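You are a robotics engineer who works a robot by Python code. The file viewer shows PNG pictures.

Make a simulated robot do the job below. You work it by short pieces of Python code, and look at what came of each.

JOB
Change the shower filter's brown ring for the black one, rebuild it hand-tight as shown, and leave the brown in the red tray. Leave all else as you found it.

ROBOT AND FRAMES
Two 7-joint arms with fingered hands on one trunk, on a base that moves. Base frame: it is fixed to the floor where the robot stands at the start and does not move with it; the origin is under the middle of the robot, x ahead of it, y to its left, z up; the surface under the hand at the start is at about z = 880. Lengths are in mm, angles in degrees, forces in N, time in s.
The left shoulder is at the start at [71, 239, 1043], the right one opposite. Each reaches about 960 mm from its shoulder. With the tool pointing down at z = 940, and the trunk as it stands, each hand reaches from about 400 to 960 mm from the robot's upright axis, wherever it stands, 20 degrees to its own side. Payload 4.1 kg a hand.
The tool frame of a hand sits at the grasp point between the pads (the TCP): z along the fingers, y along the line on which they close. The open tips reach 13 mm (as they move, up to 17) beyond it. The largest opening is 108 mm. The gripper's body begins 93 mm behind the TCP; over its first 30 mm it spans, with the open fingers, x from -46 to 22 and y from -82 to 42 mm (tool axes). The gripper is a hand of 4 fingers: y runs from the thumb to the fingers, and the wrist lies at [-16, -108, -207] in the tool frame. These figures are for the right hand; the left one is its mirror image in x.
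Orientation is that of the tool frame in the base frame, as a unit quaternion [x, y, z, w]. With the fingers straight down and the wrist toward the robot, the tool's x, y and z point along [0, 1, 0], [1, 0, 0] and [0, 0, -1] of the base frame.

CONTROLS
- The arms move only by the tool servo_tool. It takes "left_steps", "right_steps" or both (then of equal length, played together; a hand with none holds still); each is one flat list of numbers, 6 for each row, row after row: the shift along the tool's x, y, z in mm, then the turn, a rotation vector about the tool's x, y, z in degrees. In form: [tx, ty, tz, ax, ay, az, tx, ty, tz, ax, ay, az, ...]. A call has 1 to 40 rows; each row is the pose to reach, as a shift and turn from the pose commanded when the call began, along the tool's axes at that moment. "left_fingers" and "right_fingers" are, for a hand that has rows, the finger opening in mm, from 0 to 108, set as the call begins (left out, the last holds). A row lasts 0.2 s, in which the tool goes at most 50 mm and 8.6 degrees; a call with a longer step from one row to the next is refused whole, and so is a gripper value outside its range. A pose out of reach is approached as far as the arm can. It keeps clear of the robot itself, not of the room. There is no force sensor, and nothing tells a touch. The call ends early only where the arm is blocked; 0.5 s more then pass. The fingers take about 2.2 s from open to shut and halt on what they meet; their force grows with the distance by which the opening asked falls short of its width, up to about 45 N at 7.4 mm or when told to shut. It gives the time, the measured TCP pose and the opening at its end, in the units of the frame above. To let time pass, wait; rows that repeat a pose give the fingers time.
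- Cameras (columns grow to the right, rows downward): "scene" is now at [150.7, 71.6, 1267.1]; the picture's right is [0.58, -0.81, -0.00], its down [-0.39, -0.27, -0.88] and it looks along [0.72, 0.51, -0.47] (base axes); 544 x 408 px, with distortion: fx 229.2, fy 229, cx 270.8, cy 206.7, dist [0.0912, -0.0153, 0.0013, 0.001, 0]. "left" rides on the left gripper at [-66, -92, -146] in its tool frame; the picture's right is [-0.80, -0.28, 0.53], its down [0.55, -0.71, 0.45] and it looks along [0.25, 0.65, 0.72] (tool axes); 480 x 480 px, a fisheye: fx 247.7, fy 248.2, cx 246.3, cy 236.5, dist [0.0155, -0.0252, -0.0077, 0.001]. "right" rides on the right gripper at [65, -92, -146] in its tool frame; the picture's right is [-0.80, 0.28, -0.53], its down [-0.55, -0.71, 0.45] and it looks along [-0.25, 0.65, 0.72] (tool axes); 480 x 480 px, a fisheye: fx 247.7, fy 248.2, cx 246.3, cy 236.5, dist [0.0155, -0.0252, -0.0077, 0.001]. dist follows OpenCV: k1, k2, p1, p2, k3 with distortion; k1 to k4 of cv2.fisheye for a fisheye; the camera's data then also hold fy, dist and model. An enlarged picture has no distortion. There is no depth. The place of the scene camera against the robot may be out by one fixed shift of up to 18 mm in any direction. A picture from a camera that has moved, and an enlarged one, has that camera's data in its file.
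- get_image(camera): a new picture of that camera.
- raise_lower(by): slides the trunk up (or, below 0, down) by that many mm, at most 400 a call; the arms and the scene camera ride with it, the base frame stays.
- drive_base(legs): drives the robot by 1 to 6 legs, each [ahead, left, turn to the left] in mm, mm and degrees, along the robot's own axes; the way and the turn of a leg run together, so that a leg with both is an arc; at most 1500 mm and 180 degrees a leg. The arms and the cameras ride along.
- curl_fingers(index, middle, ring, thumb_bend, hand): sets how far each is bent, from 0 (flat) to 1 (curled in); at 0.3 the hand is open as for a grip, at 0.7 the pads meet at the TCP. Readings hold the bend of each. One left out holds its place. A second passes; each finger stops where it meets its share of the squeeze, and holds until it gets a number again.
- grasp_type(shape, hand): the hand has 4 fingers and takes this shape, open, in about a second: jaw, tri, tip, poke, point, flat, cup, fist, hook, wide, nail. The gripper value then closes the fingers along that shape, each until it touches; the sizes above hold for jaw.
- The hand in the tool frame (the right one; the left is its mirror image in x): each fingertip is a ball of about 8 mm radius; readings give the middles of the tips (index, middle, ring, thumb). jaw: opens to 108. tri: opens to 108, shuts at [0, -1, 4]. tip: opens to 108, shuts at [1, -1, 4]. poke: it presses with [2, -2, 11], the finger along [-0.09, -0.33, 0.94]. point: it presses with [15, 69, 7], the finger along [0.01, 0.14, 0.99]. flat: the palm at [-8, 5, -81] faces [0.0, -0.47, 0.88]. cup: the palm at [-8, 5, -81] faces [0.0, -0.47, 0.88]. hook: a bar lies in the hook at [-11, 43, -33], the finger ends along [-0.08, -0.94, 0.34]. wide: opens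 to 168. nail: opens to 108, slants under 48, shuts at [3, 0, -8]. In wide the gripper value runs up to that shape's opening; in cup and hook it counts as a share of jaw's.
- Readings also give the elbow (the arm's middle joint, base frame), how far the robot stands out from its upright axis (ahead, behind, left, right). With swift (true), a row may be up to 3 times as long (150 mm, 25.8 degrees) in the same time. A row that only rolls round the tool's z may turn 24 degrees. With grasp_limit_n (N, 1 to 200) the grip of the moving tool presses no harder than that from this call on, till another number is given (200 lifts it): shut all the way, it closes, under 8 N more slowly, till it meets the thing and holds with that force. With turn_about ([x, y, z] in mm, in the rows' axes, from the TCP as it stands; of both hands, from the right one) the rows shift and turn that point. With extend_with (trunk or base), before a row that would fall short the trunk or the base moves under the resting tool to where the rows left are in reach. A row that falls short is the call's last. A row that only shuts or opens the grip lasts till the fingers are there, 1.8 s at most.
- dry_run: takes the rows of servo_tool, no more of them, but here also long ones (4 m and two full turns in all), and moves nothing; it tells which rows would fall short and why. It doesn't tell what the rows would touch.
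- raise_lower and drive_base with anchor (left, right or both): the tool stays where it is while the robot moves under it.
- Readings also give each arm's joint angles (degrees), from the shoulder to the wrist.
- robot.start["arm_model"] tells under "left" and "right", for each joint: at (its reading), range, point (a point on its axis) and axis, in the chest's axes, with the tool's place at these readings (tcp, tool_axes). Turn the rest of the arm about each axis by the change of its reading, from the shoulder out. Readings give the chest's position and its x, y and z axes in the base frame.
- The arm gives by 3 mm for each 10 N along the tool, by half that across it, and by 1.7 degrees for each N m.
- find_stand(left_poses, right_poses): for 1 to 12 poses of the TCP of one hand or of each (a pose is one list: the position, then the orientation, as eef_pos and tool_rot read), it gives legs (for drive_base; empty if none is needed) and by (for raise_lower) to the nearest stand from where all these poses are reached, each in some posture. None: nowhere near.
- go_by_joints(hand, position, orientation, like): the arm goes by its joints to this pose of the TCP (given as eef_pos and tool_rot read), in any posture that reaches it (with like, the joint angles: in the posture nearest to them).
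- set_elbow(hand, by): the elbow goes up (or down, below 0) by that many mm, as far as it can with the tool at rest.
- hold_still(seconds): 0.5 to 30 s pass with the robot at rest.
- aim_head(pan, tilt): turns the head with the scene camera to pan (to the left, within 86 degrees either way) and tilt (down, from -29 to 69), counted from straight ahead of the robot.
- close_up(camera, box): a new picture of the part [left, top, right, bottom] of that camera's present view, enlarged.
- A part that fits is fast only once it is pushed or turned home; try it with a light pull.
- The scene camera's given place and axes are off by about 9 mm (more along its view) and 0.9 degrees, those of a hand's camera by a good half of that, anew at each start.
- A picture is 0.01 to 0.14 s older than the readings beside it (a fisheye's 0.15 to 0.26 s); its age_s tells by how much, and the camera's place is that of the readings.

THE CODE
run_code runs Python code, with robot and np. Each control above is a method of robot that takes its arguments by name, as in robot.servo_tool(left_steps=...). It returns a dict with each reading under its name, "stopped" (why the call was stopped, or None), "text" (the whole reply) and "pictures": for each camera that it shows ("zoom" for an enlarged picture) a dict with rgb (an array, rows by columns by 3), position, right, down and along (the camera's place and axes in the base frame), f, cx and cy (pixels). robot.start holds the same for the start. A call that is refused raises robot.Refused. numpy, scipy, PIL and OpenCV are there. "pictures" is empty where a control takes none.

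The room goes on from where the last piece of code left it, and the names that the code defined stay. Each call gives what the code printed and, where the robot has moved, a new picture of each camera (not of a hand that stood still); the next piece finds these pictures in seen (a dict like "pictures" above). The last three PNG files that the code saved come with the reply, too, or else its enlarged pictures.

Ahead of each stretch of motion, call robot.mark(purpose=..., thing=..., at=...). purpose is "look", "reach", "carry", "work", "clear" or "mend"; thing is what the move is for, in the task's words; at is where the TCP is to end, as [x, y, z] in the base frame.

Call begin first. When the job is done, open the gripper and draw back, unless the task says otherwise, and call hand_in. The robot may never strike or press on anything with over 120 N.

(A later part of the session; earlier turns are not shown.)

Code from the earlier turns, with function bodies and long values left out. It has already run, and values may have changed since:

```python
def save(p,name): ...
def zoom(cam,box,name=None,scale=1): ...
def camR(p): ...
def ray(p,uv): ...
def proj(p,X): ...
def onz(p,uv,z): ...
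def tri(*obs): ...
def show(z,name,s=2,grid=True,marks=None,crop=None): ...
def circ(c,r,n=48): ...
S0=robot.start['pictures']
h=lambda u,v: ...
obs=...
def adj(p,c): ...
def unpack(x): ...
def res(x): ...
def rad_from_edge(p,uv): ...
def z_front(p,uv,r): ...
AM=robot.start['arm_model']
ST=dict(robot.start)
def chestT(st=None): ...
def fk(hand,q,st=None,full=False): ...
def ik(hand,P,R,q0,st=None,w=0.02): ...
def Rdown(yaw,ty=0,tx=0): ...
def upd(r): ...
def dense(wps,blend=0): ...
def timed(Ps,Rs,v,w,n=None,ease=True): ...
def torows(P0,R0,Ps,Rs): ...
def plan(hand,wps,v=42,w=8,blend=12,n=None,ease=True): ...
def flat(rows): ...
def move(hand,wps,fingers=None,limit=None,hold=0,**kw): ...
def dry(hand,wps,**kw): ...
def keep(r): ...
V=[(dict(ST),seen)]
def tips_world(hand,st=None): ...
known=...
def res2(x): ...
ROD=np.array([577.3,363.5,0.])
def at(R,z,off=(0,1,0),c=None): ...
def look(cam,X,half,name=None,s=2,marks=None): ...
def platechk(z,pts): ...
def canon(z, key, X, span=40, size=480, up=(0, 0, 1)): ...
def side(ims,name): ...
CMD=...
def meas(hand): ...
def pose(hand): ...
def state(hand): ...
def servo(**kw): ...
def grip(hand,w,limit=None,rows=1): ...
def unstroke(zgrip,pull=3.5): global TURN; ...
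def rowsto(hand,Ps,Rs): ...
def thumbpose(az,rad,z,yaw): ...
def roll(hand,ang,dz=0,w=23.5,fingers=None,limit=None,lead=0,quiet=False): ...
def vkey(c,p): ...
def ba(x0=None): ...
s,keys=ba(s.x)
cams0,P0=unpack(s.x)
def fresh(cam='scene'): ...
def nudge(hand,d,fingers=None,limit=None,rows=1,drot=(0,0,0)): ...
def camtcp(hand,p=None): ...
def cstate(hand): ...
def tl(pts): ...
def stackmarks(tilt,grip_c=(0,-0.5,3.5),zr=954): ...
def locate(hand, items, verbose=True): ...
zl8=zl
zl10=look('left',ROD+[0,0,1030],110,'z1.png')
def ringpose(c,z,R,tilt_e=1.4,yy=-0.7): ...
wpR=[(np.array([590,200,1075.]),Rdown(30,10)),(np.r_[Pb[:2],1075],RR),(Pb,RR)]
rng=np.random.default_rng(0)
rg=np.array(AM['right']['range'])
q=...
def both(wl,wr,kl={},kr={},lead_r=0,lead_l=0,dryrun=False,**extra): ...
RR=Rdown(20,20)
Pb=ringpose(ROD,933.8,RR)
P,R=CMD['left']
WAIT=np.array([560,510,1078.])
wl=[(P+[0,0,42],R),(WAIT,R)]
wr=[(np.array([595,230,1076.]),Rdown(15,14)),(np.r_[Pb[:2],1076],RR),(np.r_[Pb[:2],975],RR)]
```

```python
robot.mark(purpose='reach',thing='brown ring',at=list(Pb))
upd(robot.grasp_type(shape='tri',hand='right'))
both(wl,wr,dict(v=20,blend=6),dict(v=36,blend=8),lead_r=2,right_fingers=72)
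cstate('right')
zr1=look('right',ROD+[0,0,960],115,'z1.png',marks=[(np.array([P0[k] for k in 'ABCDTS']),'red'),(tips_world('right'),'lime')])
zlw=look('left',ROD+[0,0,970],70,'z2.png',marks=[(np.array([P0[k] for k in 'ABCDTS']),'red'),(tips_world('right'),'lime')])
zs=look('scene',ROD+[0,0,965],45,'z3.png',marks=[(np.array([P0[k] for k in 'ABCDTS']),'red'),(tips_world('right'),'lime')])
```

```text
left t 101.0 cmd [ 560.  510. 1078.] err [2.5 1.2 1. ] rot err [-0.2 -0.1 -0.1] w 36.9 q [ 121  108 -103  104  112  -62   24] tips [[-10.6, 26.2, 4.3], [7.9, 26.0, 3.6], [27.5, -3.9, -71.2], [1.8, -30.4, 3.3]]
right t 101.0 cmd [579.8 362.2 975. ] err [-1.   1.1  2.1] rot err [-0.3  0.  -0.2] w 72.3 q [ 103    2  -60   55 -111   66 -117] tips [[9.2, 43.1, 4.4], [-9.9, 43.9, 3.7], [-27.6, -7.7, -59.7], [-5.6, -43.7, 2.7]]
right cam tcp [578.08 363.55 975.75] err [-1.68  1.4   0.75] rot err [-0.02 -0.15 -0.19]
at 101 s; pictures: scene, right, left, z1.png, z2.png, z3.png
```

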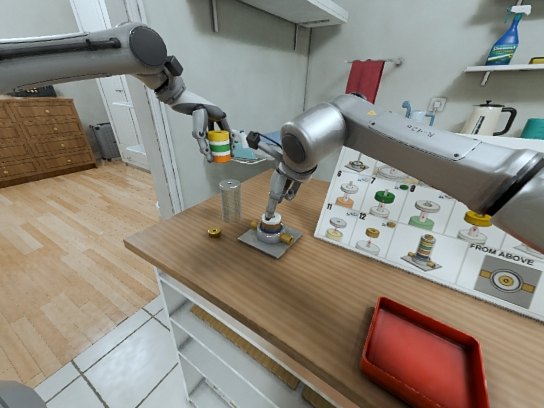

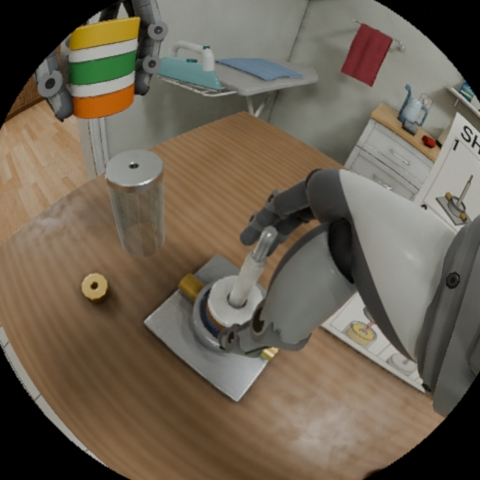

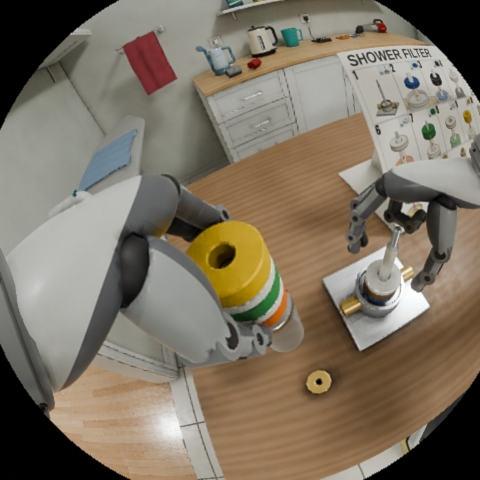

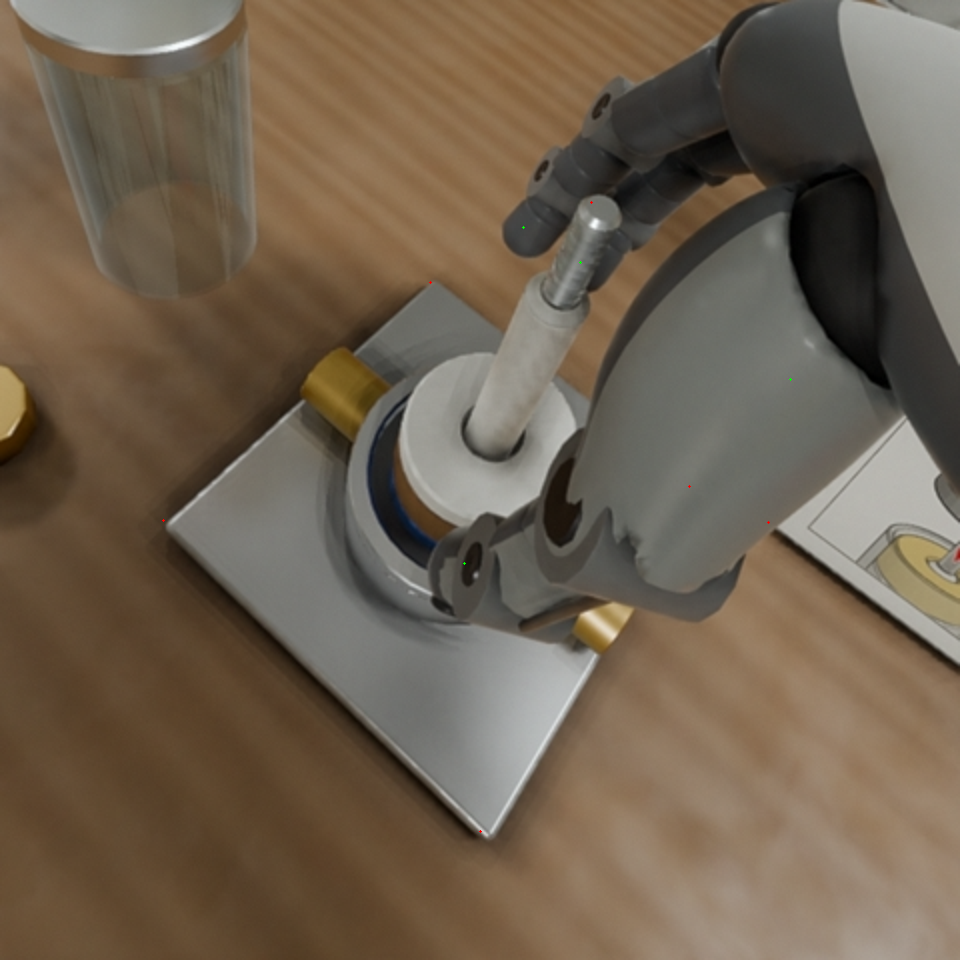

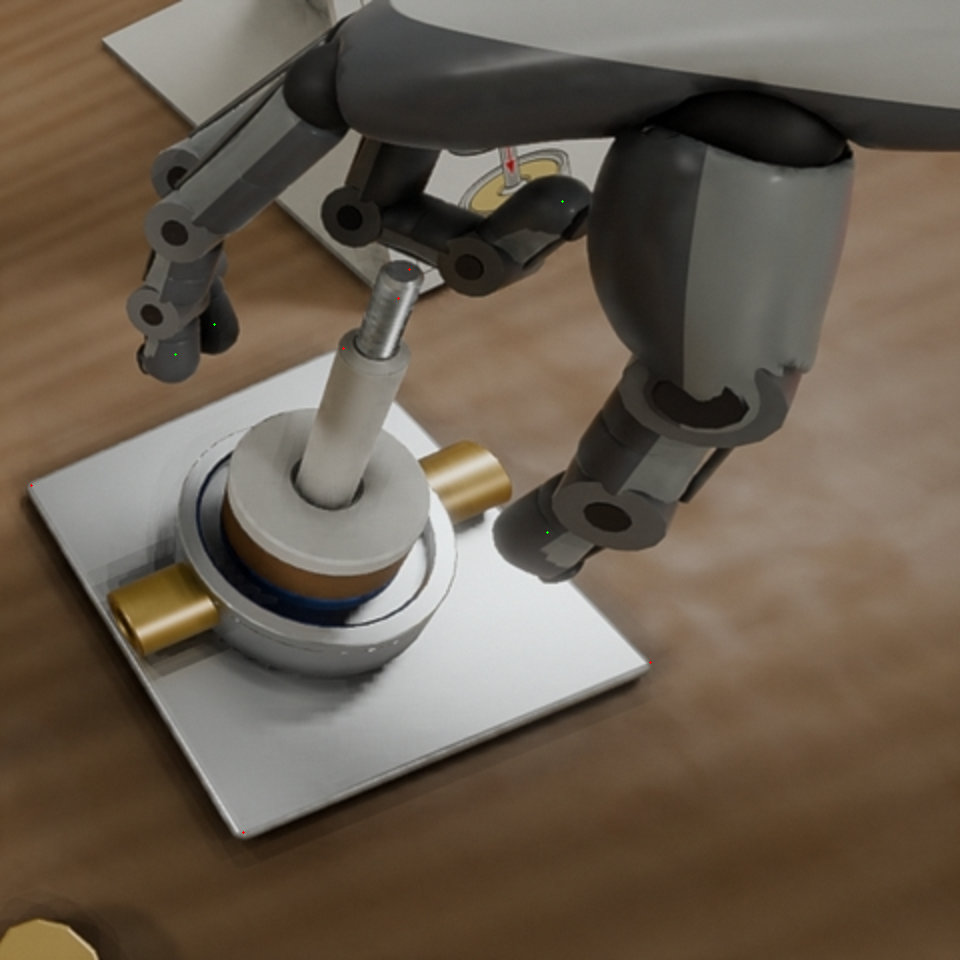

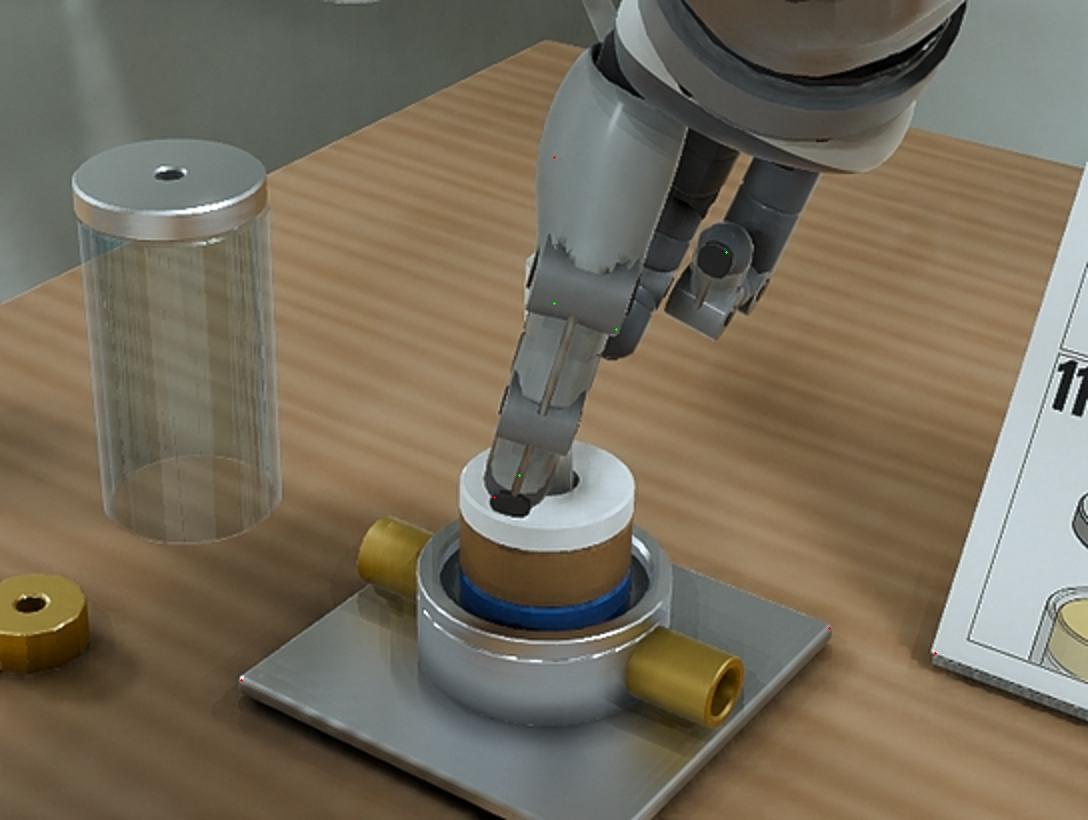

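```python
obs['T']+=[('r',zr1,h(600,213)),('l',zlw,h(402,272)),('l',zl8,h(329,227))]
obs['A']+=[('r',zr1,h(167,526)),('l',zlw,h(241,835)),('l',zl8,h(434,953))]
obs['B']+=[('r',zr1,h(489,836)),('l',zlw,h(648,664)),('l',zl8,h(951,740))]
obs['D']+=[('r',zr1,h(434,283)),('l',zlw,h(28,486))]
obs['C']+=[('l',zl8,h(702,316))]
obs['S']+=[('l',zl8,h(773,259))]
Pc,Rc=camtcp('right',zr1)
known.append(('r',zr1,h(528,230),Pc+Rc@np.array([9.3,43.5,4.4]),2))
s,keys=ba(s.x);cams0,P0=unpack(s.x)
with np.printoptions(precision=2):
    print(s.cost,cams0,s.x[18:25])
    for i,k in enumerate(keys): print(k[0],np.array(k[1:]),s.x[40+6*i:46+6*i])
Pt,Rt,fr=locate('right',[(zr1,'T',(600,213)),(zr1,'A',(167,526)),(zr1,'B',(489,836)),(zr1,'D',(434,283))])
_,_,fl=locate('left',[(zlw,'T',(402,272)),(zlw,'A',(241,835)),(zlw,'B',(648,664)),(zlw,'D',(28,486))])
Xi,e=tri((fr(zr1),h(528,230)),(fl(zlw),h(172,356)));print('index',Xi,e,'tcp from it',Xi-Rt@np.array([9.3,43.5,4.4]))
print('want',np.r_[Pb[:2],975])
```

```text
27.459164715233502 {'s': array([ 4.19,  8.  , 37.44, -0.61,  0.51, -1.05]), 'l': array([ 1.05, -3.92,  9.88,  0.22, -0.78,  0.09]), 'r': array([ 1.3 ,  0.47, -3.7 , -0.39,  0.11, -0.06])} [ 578.45  363.44  886.37    0.01   60.41   60.61 1039.01]
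l [ 357.6  448.  1220.9] [-0.41  0.38 -0.32  0.01 -0.01  0.04]
l [ 470.2  488.5 1236.4] [-0.33 -0.56 -0.29  0.01  0.02  0.03]
l [ 486.9  342.5 1116.2] [ 1.81 -0.82  1.97  0.03  0.03 -0.06]
l [ 489.1  299.2 1157.3] [-0.25  0.79  0.14 -0.04 -0.06  0.01]
l [ 514.   456.8 1184.5] [-0.4   0.05 -0.21  0.    0.02 -0.  ]
l [ 544.5  473.  1227.5] [ 1.39 -0.02 -0.59 -0.06 -0.04  0.01]
l [ 548.1  473.  1185. ] [ 0.24 -0.03 -0.15 -0.03 -0.02  0.01]
l [ 549.8  472.2 1185.6] [-0.29  0.27 -1.4  -0.02 -0.04 -0.  ]
l [ 607.7  255.5 1185.5] [-0.06 -0.77  0.6   0.04  0.15 -0.03]
l [ 643.3  269.7 1187.5] [-0.33  0.86  0.62  0.02 -0.03  0.01]
r [ 487.5  342.6 1135. ] [ 0.37  0.5   0.34 -0.    0.01  0.03]
r [ 516.7  153.8 1187.5] [-0.18 -0.67  0.26 -0.01  0.02 -0.03]
s [ 150.7   71.6 1267.1] [ 0.14  0.16 -0.15 -0.01  0.01  0.02]
s [ 151.1   70.4 1267.9] [-0.02  0.06  0.03  0.   -0.01 -0.02]
s [ 152.1   71.  1266.3] [-0.08 -0.26  0.04 -0.01  0.02  0.01]
s [ 152.1   71.  1267.2] [-0.06  0.05 -0.05 -0.01 -0.01 -0.  ]
s [ 152.5   70.8 1266.4] [ 0.05 -0.04  0.05  0.01  0.   -0.03]
true tcp [578.54 364.07 976.01] vs cmd [-1.22  1.92  1.01] e [ 0.57  0.69  0.34 -0.01  0.05 -0.09] res [ 0.1  -0.32  0.63 -0.04 -0.58  0.2  -0.21  0.28]
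true tcp [ 562.42  510.8  1077.66] vs cmd [ 2.42  0.8  -0.34] e [-0.27 -0.84 -0.48  0.05 -0.01 -0.06] res [ 0.26 -0.07 -0.18 -0.23 -0.18  0.06  0.2   0.37]
index [614.9 388.1 977.2] [0.1 0.1] tcp from it [577.5 363.5 978.2]
want [579.8 362.2 975. ]
at 101 s; pictures: none, as the robot has not moved
```

```python
ROD[:2]=P0['T'][:2]
Pb=ringpose(ROD,933.3,RR)
move('right',[(Pb+[1.3,-1.2,-1.5],RR)],v=14)
cstate('right')
zr2=look('right',ROD+[0,0,960],135,'z1.png',marks=[(tips_world('right'),'lime')])
zlw2=look('left',ROD+[0,0,960],62,'z2.png',marks=[(tips_world('right'),'lime')])
zs=look('scene',ROD+[0,0,935],30,'z3.png',marks=[(tips_world('right'),'lime')])
```

```text
right t 102.5 cmd [580.9 361.2 931.8] err [-1.  -3.2  2.4] rot err [-0.3 -0.2 -0.2] w 72.3 q [  99    2  -62   58 -114   64 -115] tips [[9.2, 43.1, 4.4], [-9.9, 43.9, 3.7], [-27.6, -7.7, -59.7], [-5.6, -43.7, 2.7]]
right cam tcp [580.29 361.47 932.64] err [-0.59  0.3   0.84] rot err [-0.1  -0.07 -0.01]
at 103 s; pictures: scene, right, z1.png, z2.png, z3.png
```

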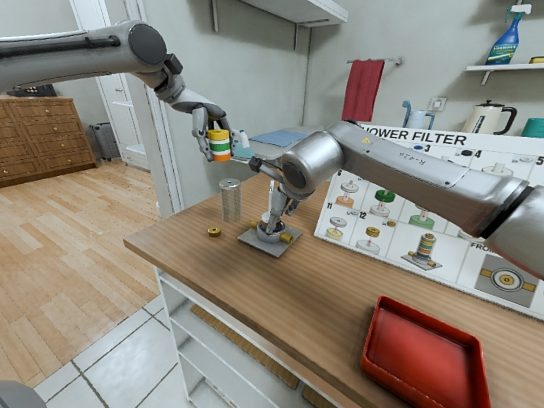

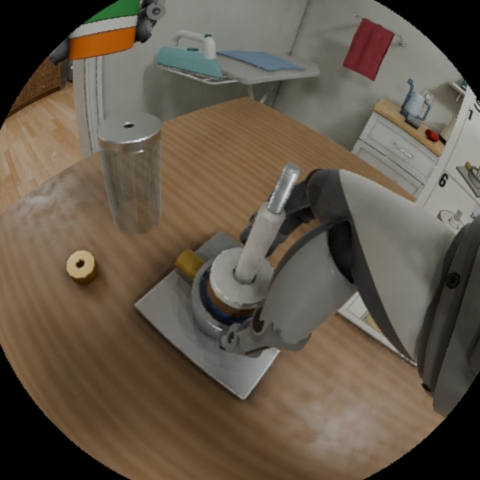

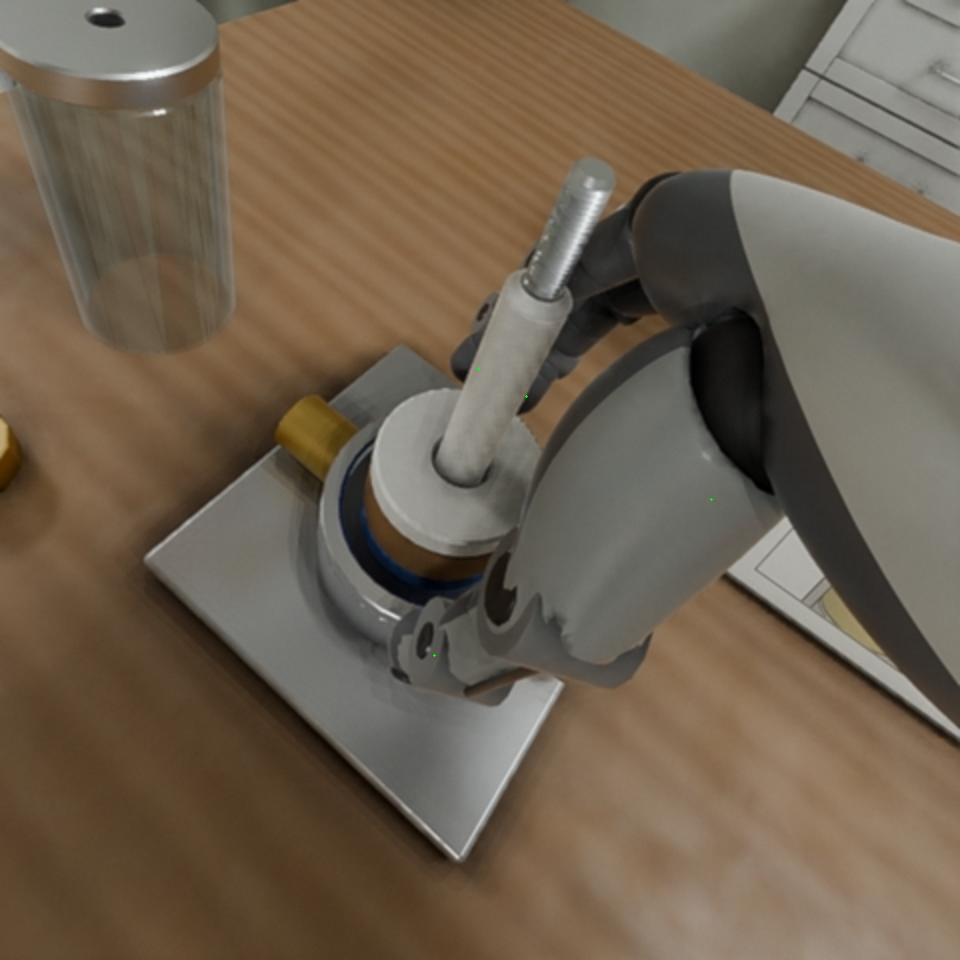

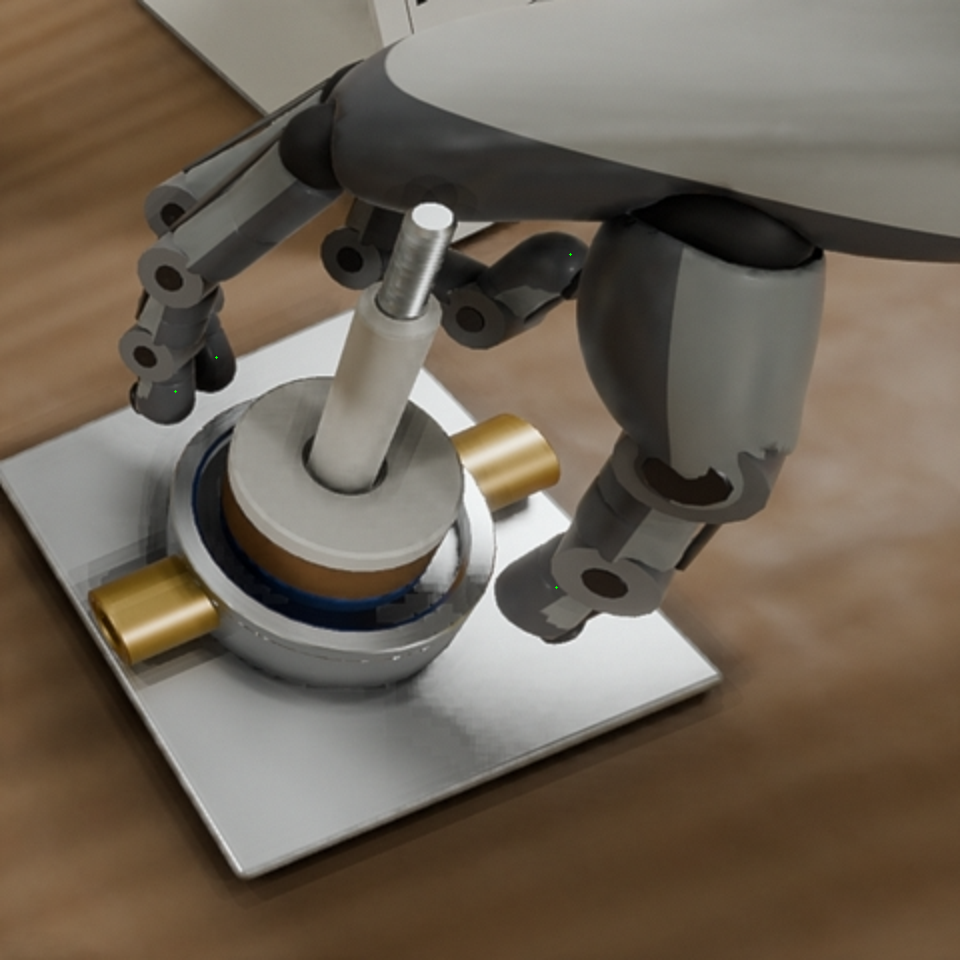

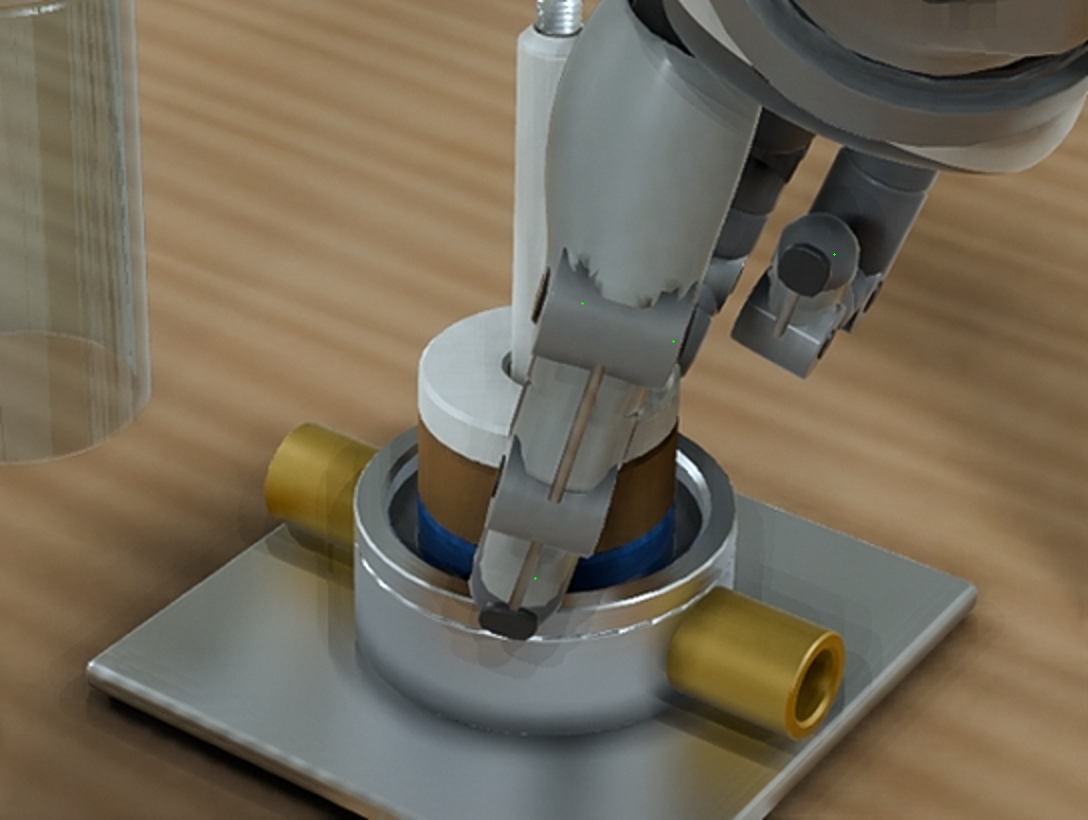

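```python
Pt,Rt,fr=locate('right',[(zr2,'T',(594,175)),(zr2,'A',(146,561)),(zr2,'B',(459,859)),(zr2,'D',(401,346))])
_,_,fl=locate('left',[(zlw2,'T',(432,216)),(zlw2,'A',(243,875)),(zlw2,'B',(719,677))])
print('want',Pb)
pl=fl(zlw2);tp=Pt+np.array([[9.3,43.5,4.4],[-9.7,43.7,3.9],[-5,-43.7,2.7]])@Rt.T
print(proj(pl,tp)*2+.5,tp)
```

```text
true tcp [579.47 360.89 933.6 ] vs cmd [-1.41 -0.28  1.8 ] e [-0.6  -0.34  1.11 -0.09  0.08  0.01] res [-0.02 -0.18  0.11 -0.33  0.2   0.28 -0.37  0.45]
true tcp [ 562.39  510.45 1077.13] vs cmd [ 2.39  0.46 -0.87] e [-0.51 -1.04 -1.22 -0.05 -0.09  0.  ] res [ 0.2   0.35 -0.03 -0.07 -0.06 -0.32]
want [579.6 362.4 933.3]
[[160.6 397.2]
 [203.9 365.5]
 [540.  597.1]] [[616.9 385.4 932.6]
 [623.2 368.5 926.6]
 [539.7 342.4 929.4]]
at 103 s; pictures: none, as the robot has not moved
```

```python
nudge('right',[0.2,1.4,0],fingers=0,limit=14,rows=6)
BROWN_SEAT_CMD=CMD['right']
zr3=look('right',ROD+[0,0,960],135)
zlw3=look('left',ROD+[0,0,960],62,'z3.png')
robot.mark(purpose='carry',thing='brown ring',at=[465,25,900])
P,R=CMD['right']
move('right',[(P+[0,0,104],R)],v=15)
cstate('right')
zr4=look('right',ROD+[0,0,1000],110,'z1.png')
zlw4=look('left',ROD+[0,0,990],70,'z2.png')
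```

```text
right t 104.2 cmd [581.1 362.6 931.8] err [ 0.5 -2.6  2.4] rot err [-0.3 -0.2 -0.2] w 41.9 q [  99    2  -62   57 -114   64 -115] tips [[10.1, 27.3, 3.8], [-9.6, 27.2, 3.9], [-26.7, -7.3, -61.0], [-2.3, -31.5, 2.4]]
right t 106.5 cmd [ 581.1  362.6 1035.8] err [-2.1 -0.3  2.4] rot err [-0.3 -0.2 -0.2] w 39.2 q [ 108    3  -57   51 -107   69 -120] tips [[9.6, 25.2, 3.4], [-9.9, 25.5, 3.4], [-28.4, -5.2, -70.9], [-2.3, -31.5, 2.4]]
right cam tcp [ 578.59  362.03 1036.08] err [-2.49 -0.54  0.28] rot err [-0.07 -0.2  -0.13]
at 107 s; pictures: scene, right, z3.png, z1.png, z2.png
```

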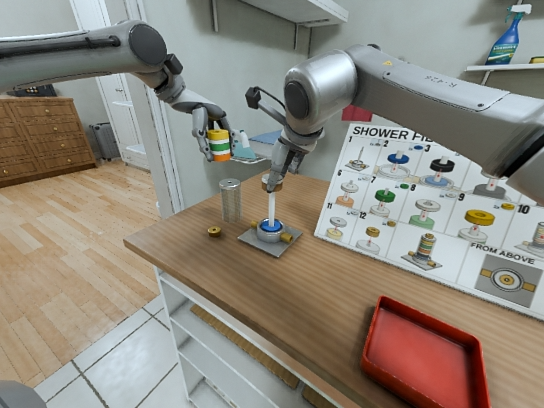

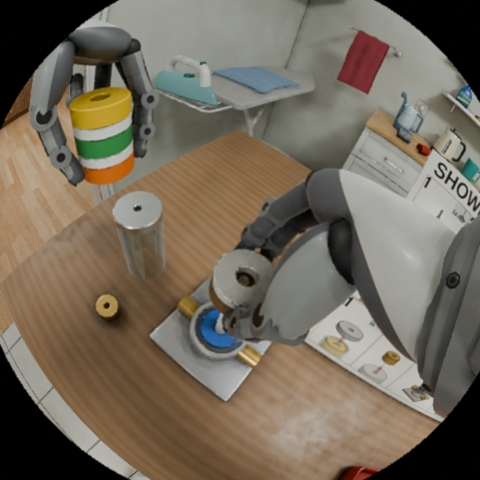

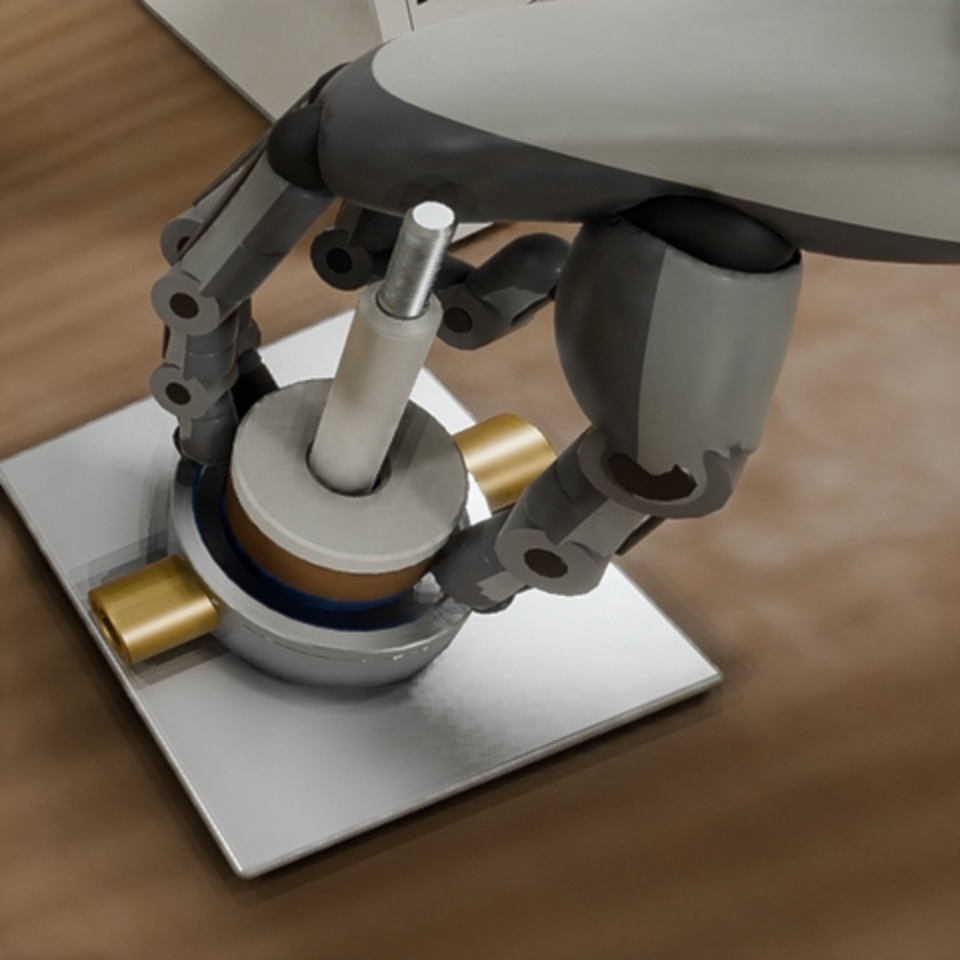

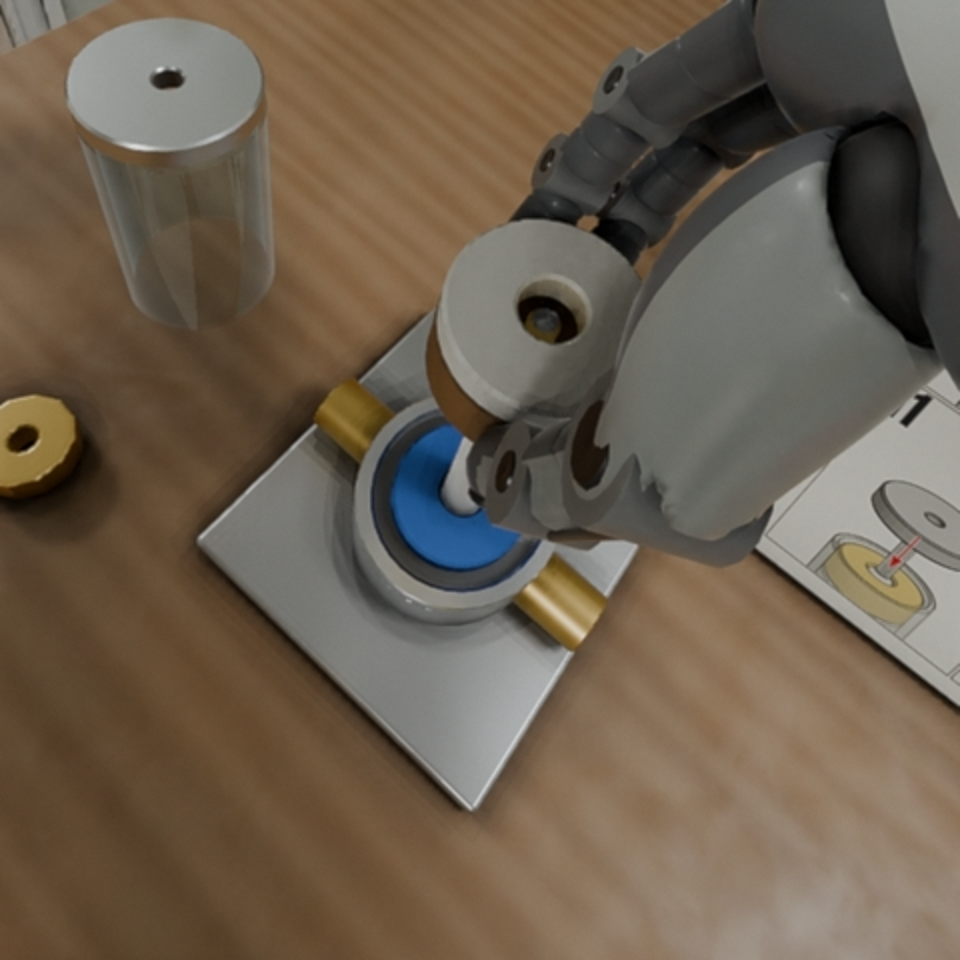

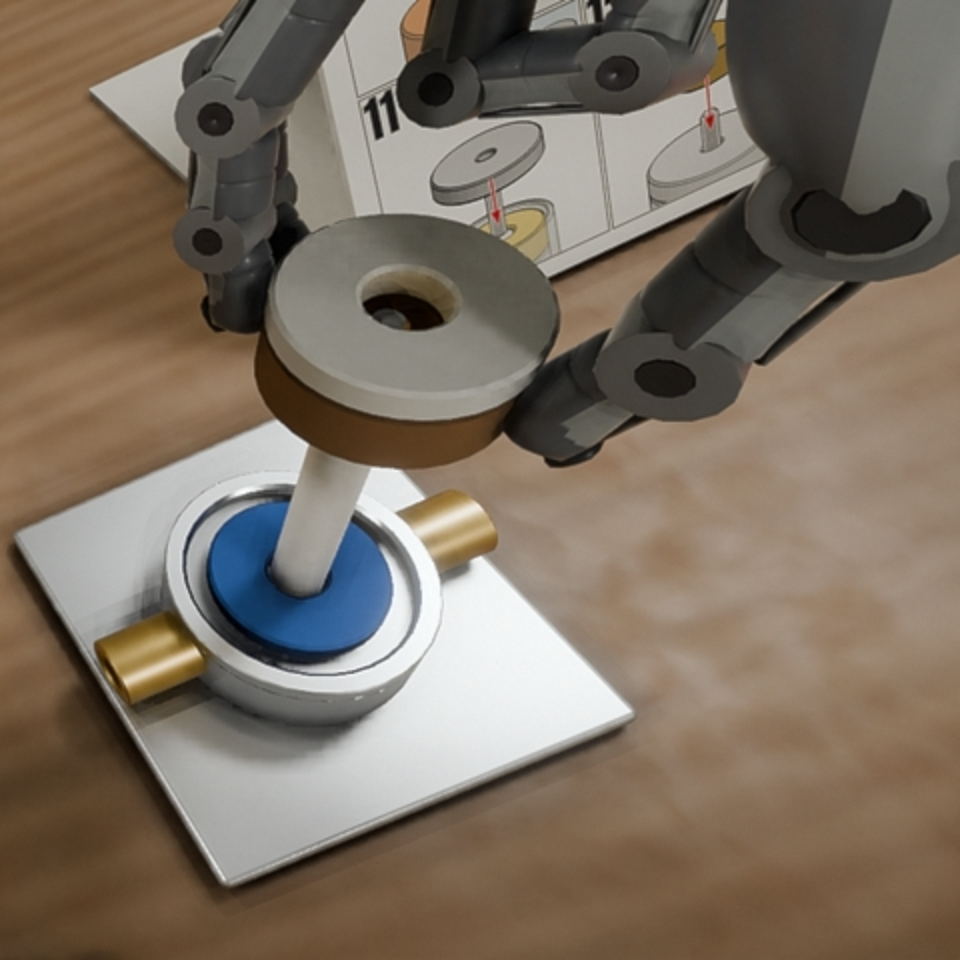

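```python
BROWN_UP_CMD=CMD['right']
zt=zoom('scene',[345,285,500,408]);ztA=adj(zt,cams0['s']);show(ztA,'z1.png',2)
print(P0['tr1'],P0['tr2'])
sA=adj(S0['scene'],cams0['s']);rA=adj(S0['right'],cams0['r'])
print(tri((sA,(360.5,364)),(rA,(122,461))))
lA=adj(V[0][1]['left'],cams0['l'])
print('black',tri((rA,(363.5,435)),(lA,(178,160))))
print(onz(rA,(363.5,435),905))
```

```text
[523.5  91.6 908.3] [530.  -34.7 910.2]
(array([402.9,  87.1, 896.2]), array([0.4, 0.4]))
black (array([ 513.1, -319. ,  907.6]), array([2.5, 2.5]))
[ 515.6 -324.4  905. ]
at 107 s; pictures: z1.png
```

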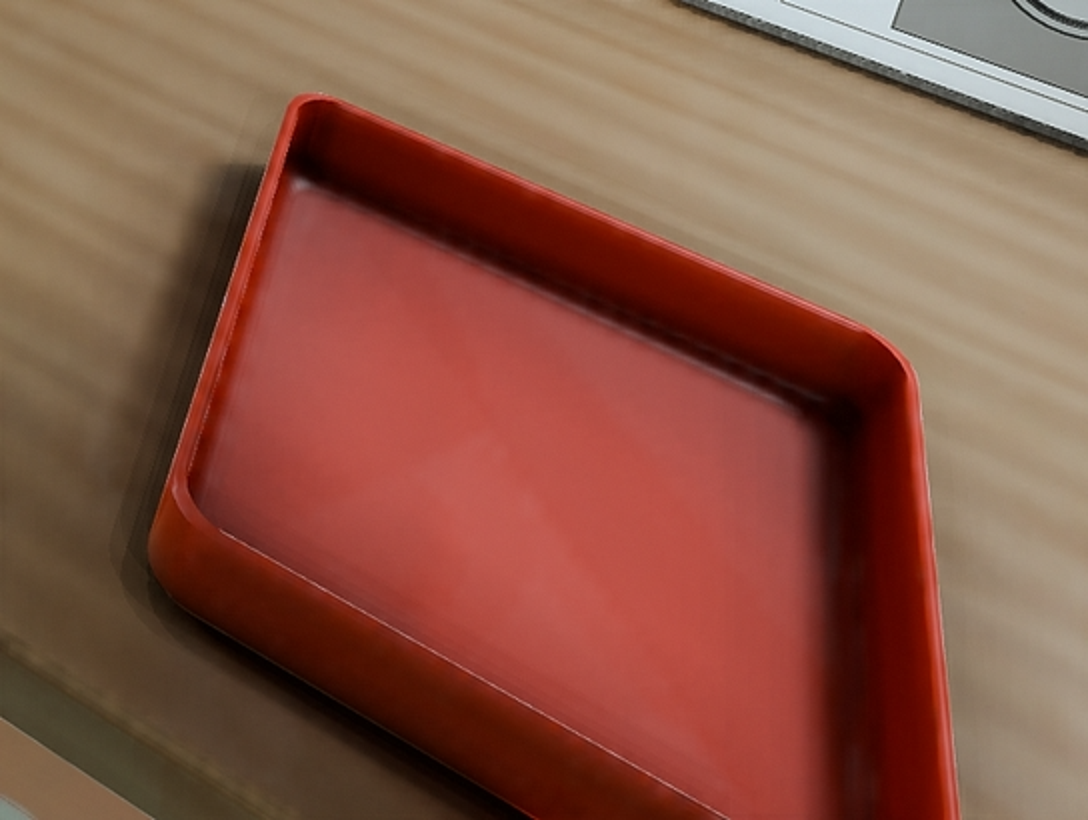

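```python
for uv in [(297,92),(915,358),(165,505),(958,819),(730,819)]: print(onz(ztA,h(*uv),908))
print('bottom',onz(ztA,h(160,585),881),onz(ztA,h(535,819),881))
TRAY=np.array([471,25,0.])
P,R=CMD['right']
RT=Rdown(20,20)
Pt_=ringpose(TRAY,884+14.7+9,RT)
wp=[(P+[0,0,42],R),(np.array([545,250,1070.]),R),(np.r_[Pt_[:2],975],RT),(Pt_,RT)]
dry('right',wp,v=28,blend=10)
```

```text
[526.8  91.9 908. ]
[532.3 -36.6 908. ]
[402.8  87.7 908. ]
[431.3 -40.4 908. ]
[407.8  -8.  908. ]
bottom [404.2  83.7 881. ] [404.9  14.1 881. ]
19 every row is in reach
right fingertips at the last pose, as now bent (base frame): [[492.0, 41.0, 908.0], [499.0, 24.0, 901.0], [485.0, -27.0, 965.0], [444.0, 10.0, 904.0]]
at 107 s; pictures: scene
```

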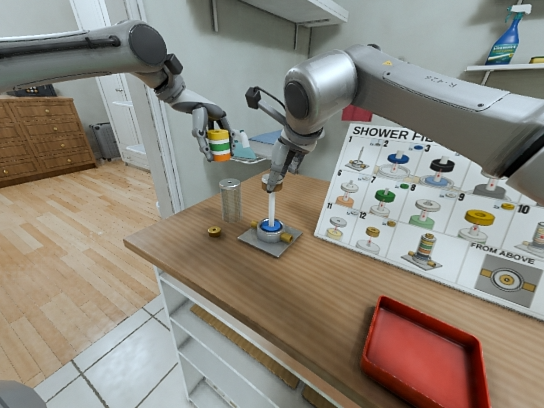

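```python
TRAY=np.array([468,25.5,0.])
Pt_=ringpose(TRAY,907,RT)
wp=[(P+[0,0,42],R),(np.array([545,250,1070.]),R),(np.r_[Pt_[:2],975],RT),(Pt_,RT)]
move('right',wp,v=lambda p:18 if p[1]>340 or p[2]<950 else 34,blend=9)
cstate('right')
zr5=look('right',TRAY+[0,0,905],110,'z1.png')
zs=look('scene',TRAY+[0,0,905],45,'z2.png',marks=[(circ(TRAY+[0,0,884.5],24),'lime')])
```

```text
right t 110.8 cmd [469.1  24.4 907. ] err [-0.1 -0.4 -0.6] rot err [-0.2 -0.  -0.1] w 33.4 q [  78   49  -55  125 -114   73 -100] tips [[10.1, 21.8, 4.0], [-10.3, 24.3, 3.5], [-28.4, -5.2, -70.9], [-2.7, -26.7, 3.3]]
right cam tcp [468.81  24.64 906.22] err [-0.32  0.21 -0.78] rot err [-0.11 -0.12 -0.12]
at 111 s; pictures: scene, right, z1.png, z2.png
```

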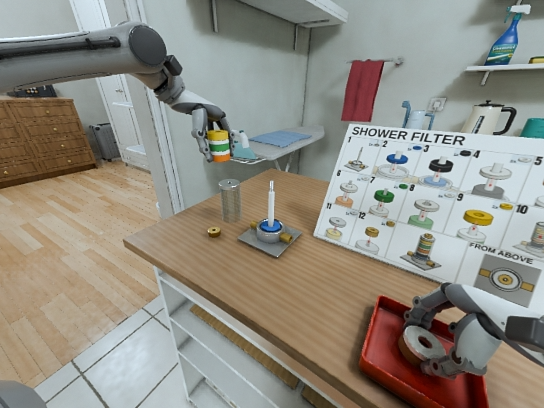

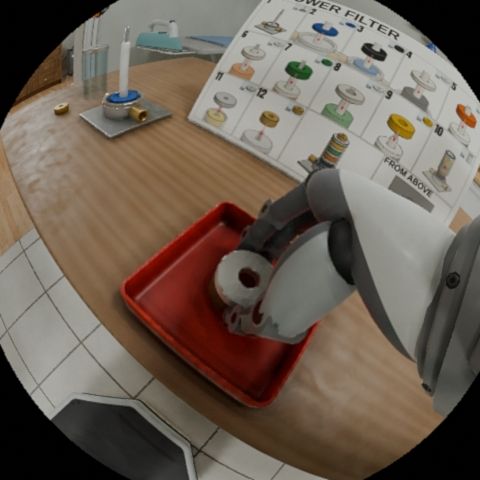

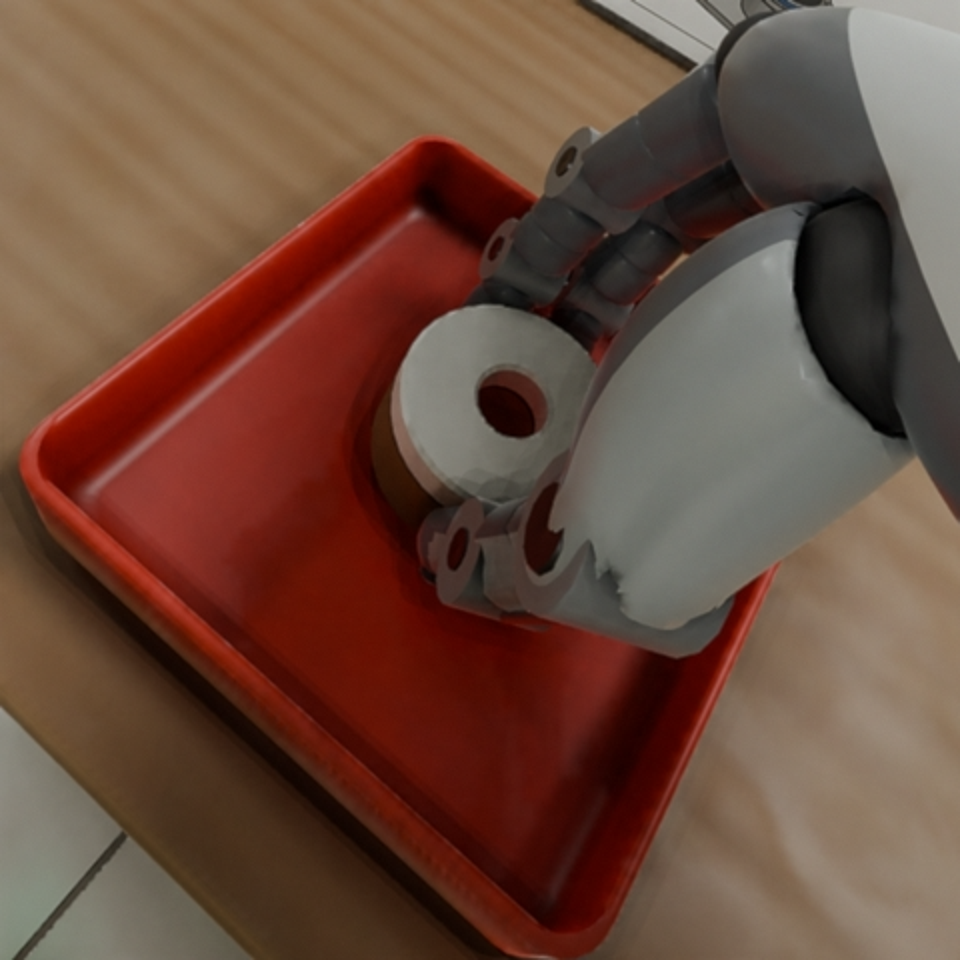

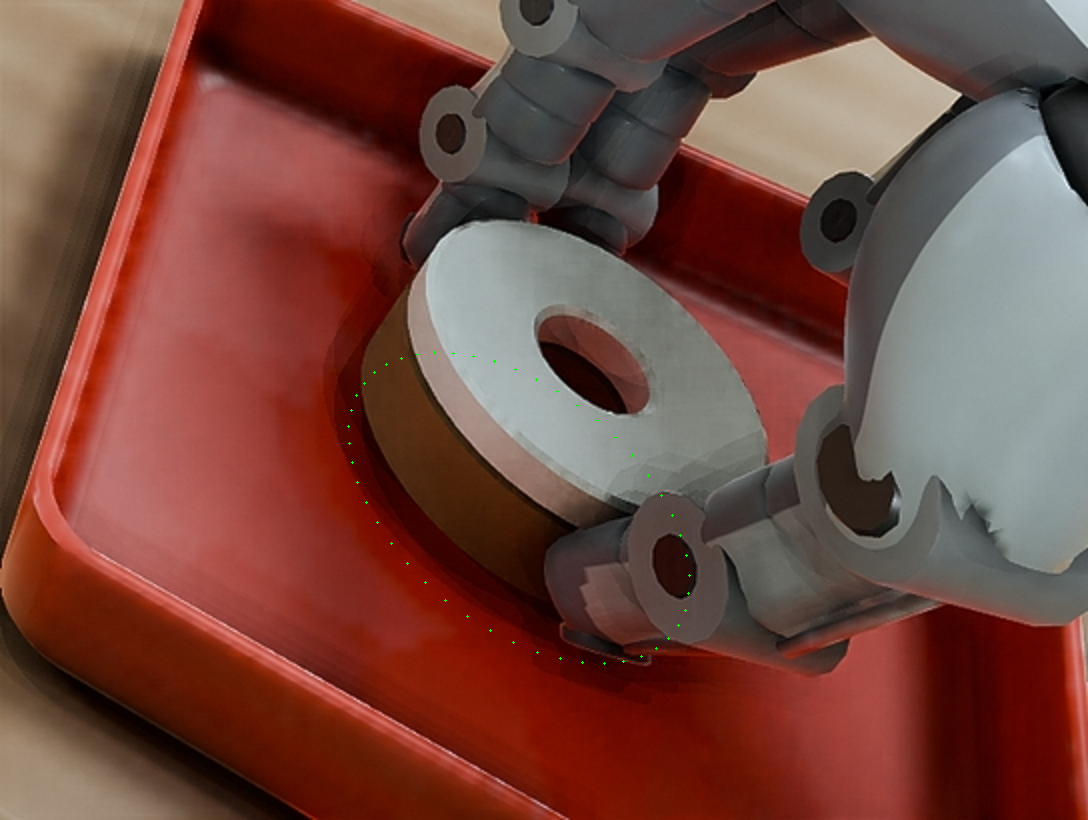

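```python
state('left')
move('right',[(ringpose(TRAY,900.8,RT),RT)],v=6)
zsa=look('scene',TRAY+[0,0,905],45)
robot.mark(purpose='clear',thing='brown ring',at=[469,24,901])
grip('right',62)
cstate('right')
zr6=look('right',TRAY+[0,0,905],80,'z1.png')
zsb=look('scene',TRAY+[0,0,905],45)
side([canon(z,'s',TRAY+[0,0,900],100,560) for z in (zsa,zsb)],'z2.png')
zr=zoom('right',[0,0,200,200]);show(zr,'z3.png',2)
```

```text
left t 110.8 cmd [ 560.  510. 1078.] err [2.6 1.3 0.8] rot err [-0.2 -0.1 -0.1] w 37.6 q [ 121  108 -103  104  112  -62   24] tips [[-10.1, 26.1, 3.1], [9.2, 25.9, 4.0], [27.5, -3.9, -71.2], [1.8, -30.4, 3.3]]
right t 112.7 cmd [469.1  24.4 900.8] err [ 1.2 -0.2  0.1] rot err [-0.4 -0.2 -0.2] w 32.9 q [  77   49  -56  125 -114   73 -100] tips [[10.1, 21.8, 4.0], [-9.9, 23.6, 3.2], [-28.4, -5.2, -70.9], [-2.7, -26.7, 3.3]]
right t 114.6 cmd [469.1  24.4 900.8] err [ 1.4 -0.1 -0.2] rot err [-0.2  0.1 -0.1] w 62.7 q [  77   49  -56  125 -114   73 -100] tips [[8.8, 38.5, 4.9], [-8.5, 39.5, 3.7], [-27.6, -7.6, -60.4], [-4.6, -39.9, 2.7]]
right cam tcp [469.43  23.8  900.75] err [ 0.3  -0.63 -0.05] rot err [-0.11 -0.09 -0.17]
at 115 s; pictures: scene, right, z1.png, z2.png, z3.png
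```

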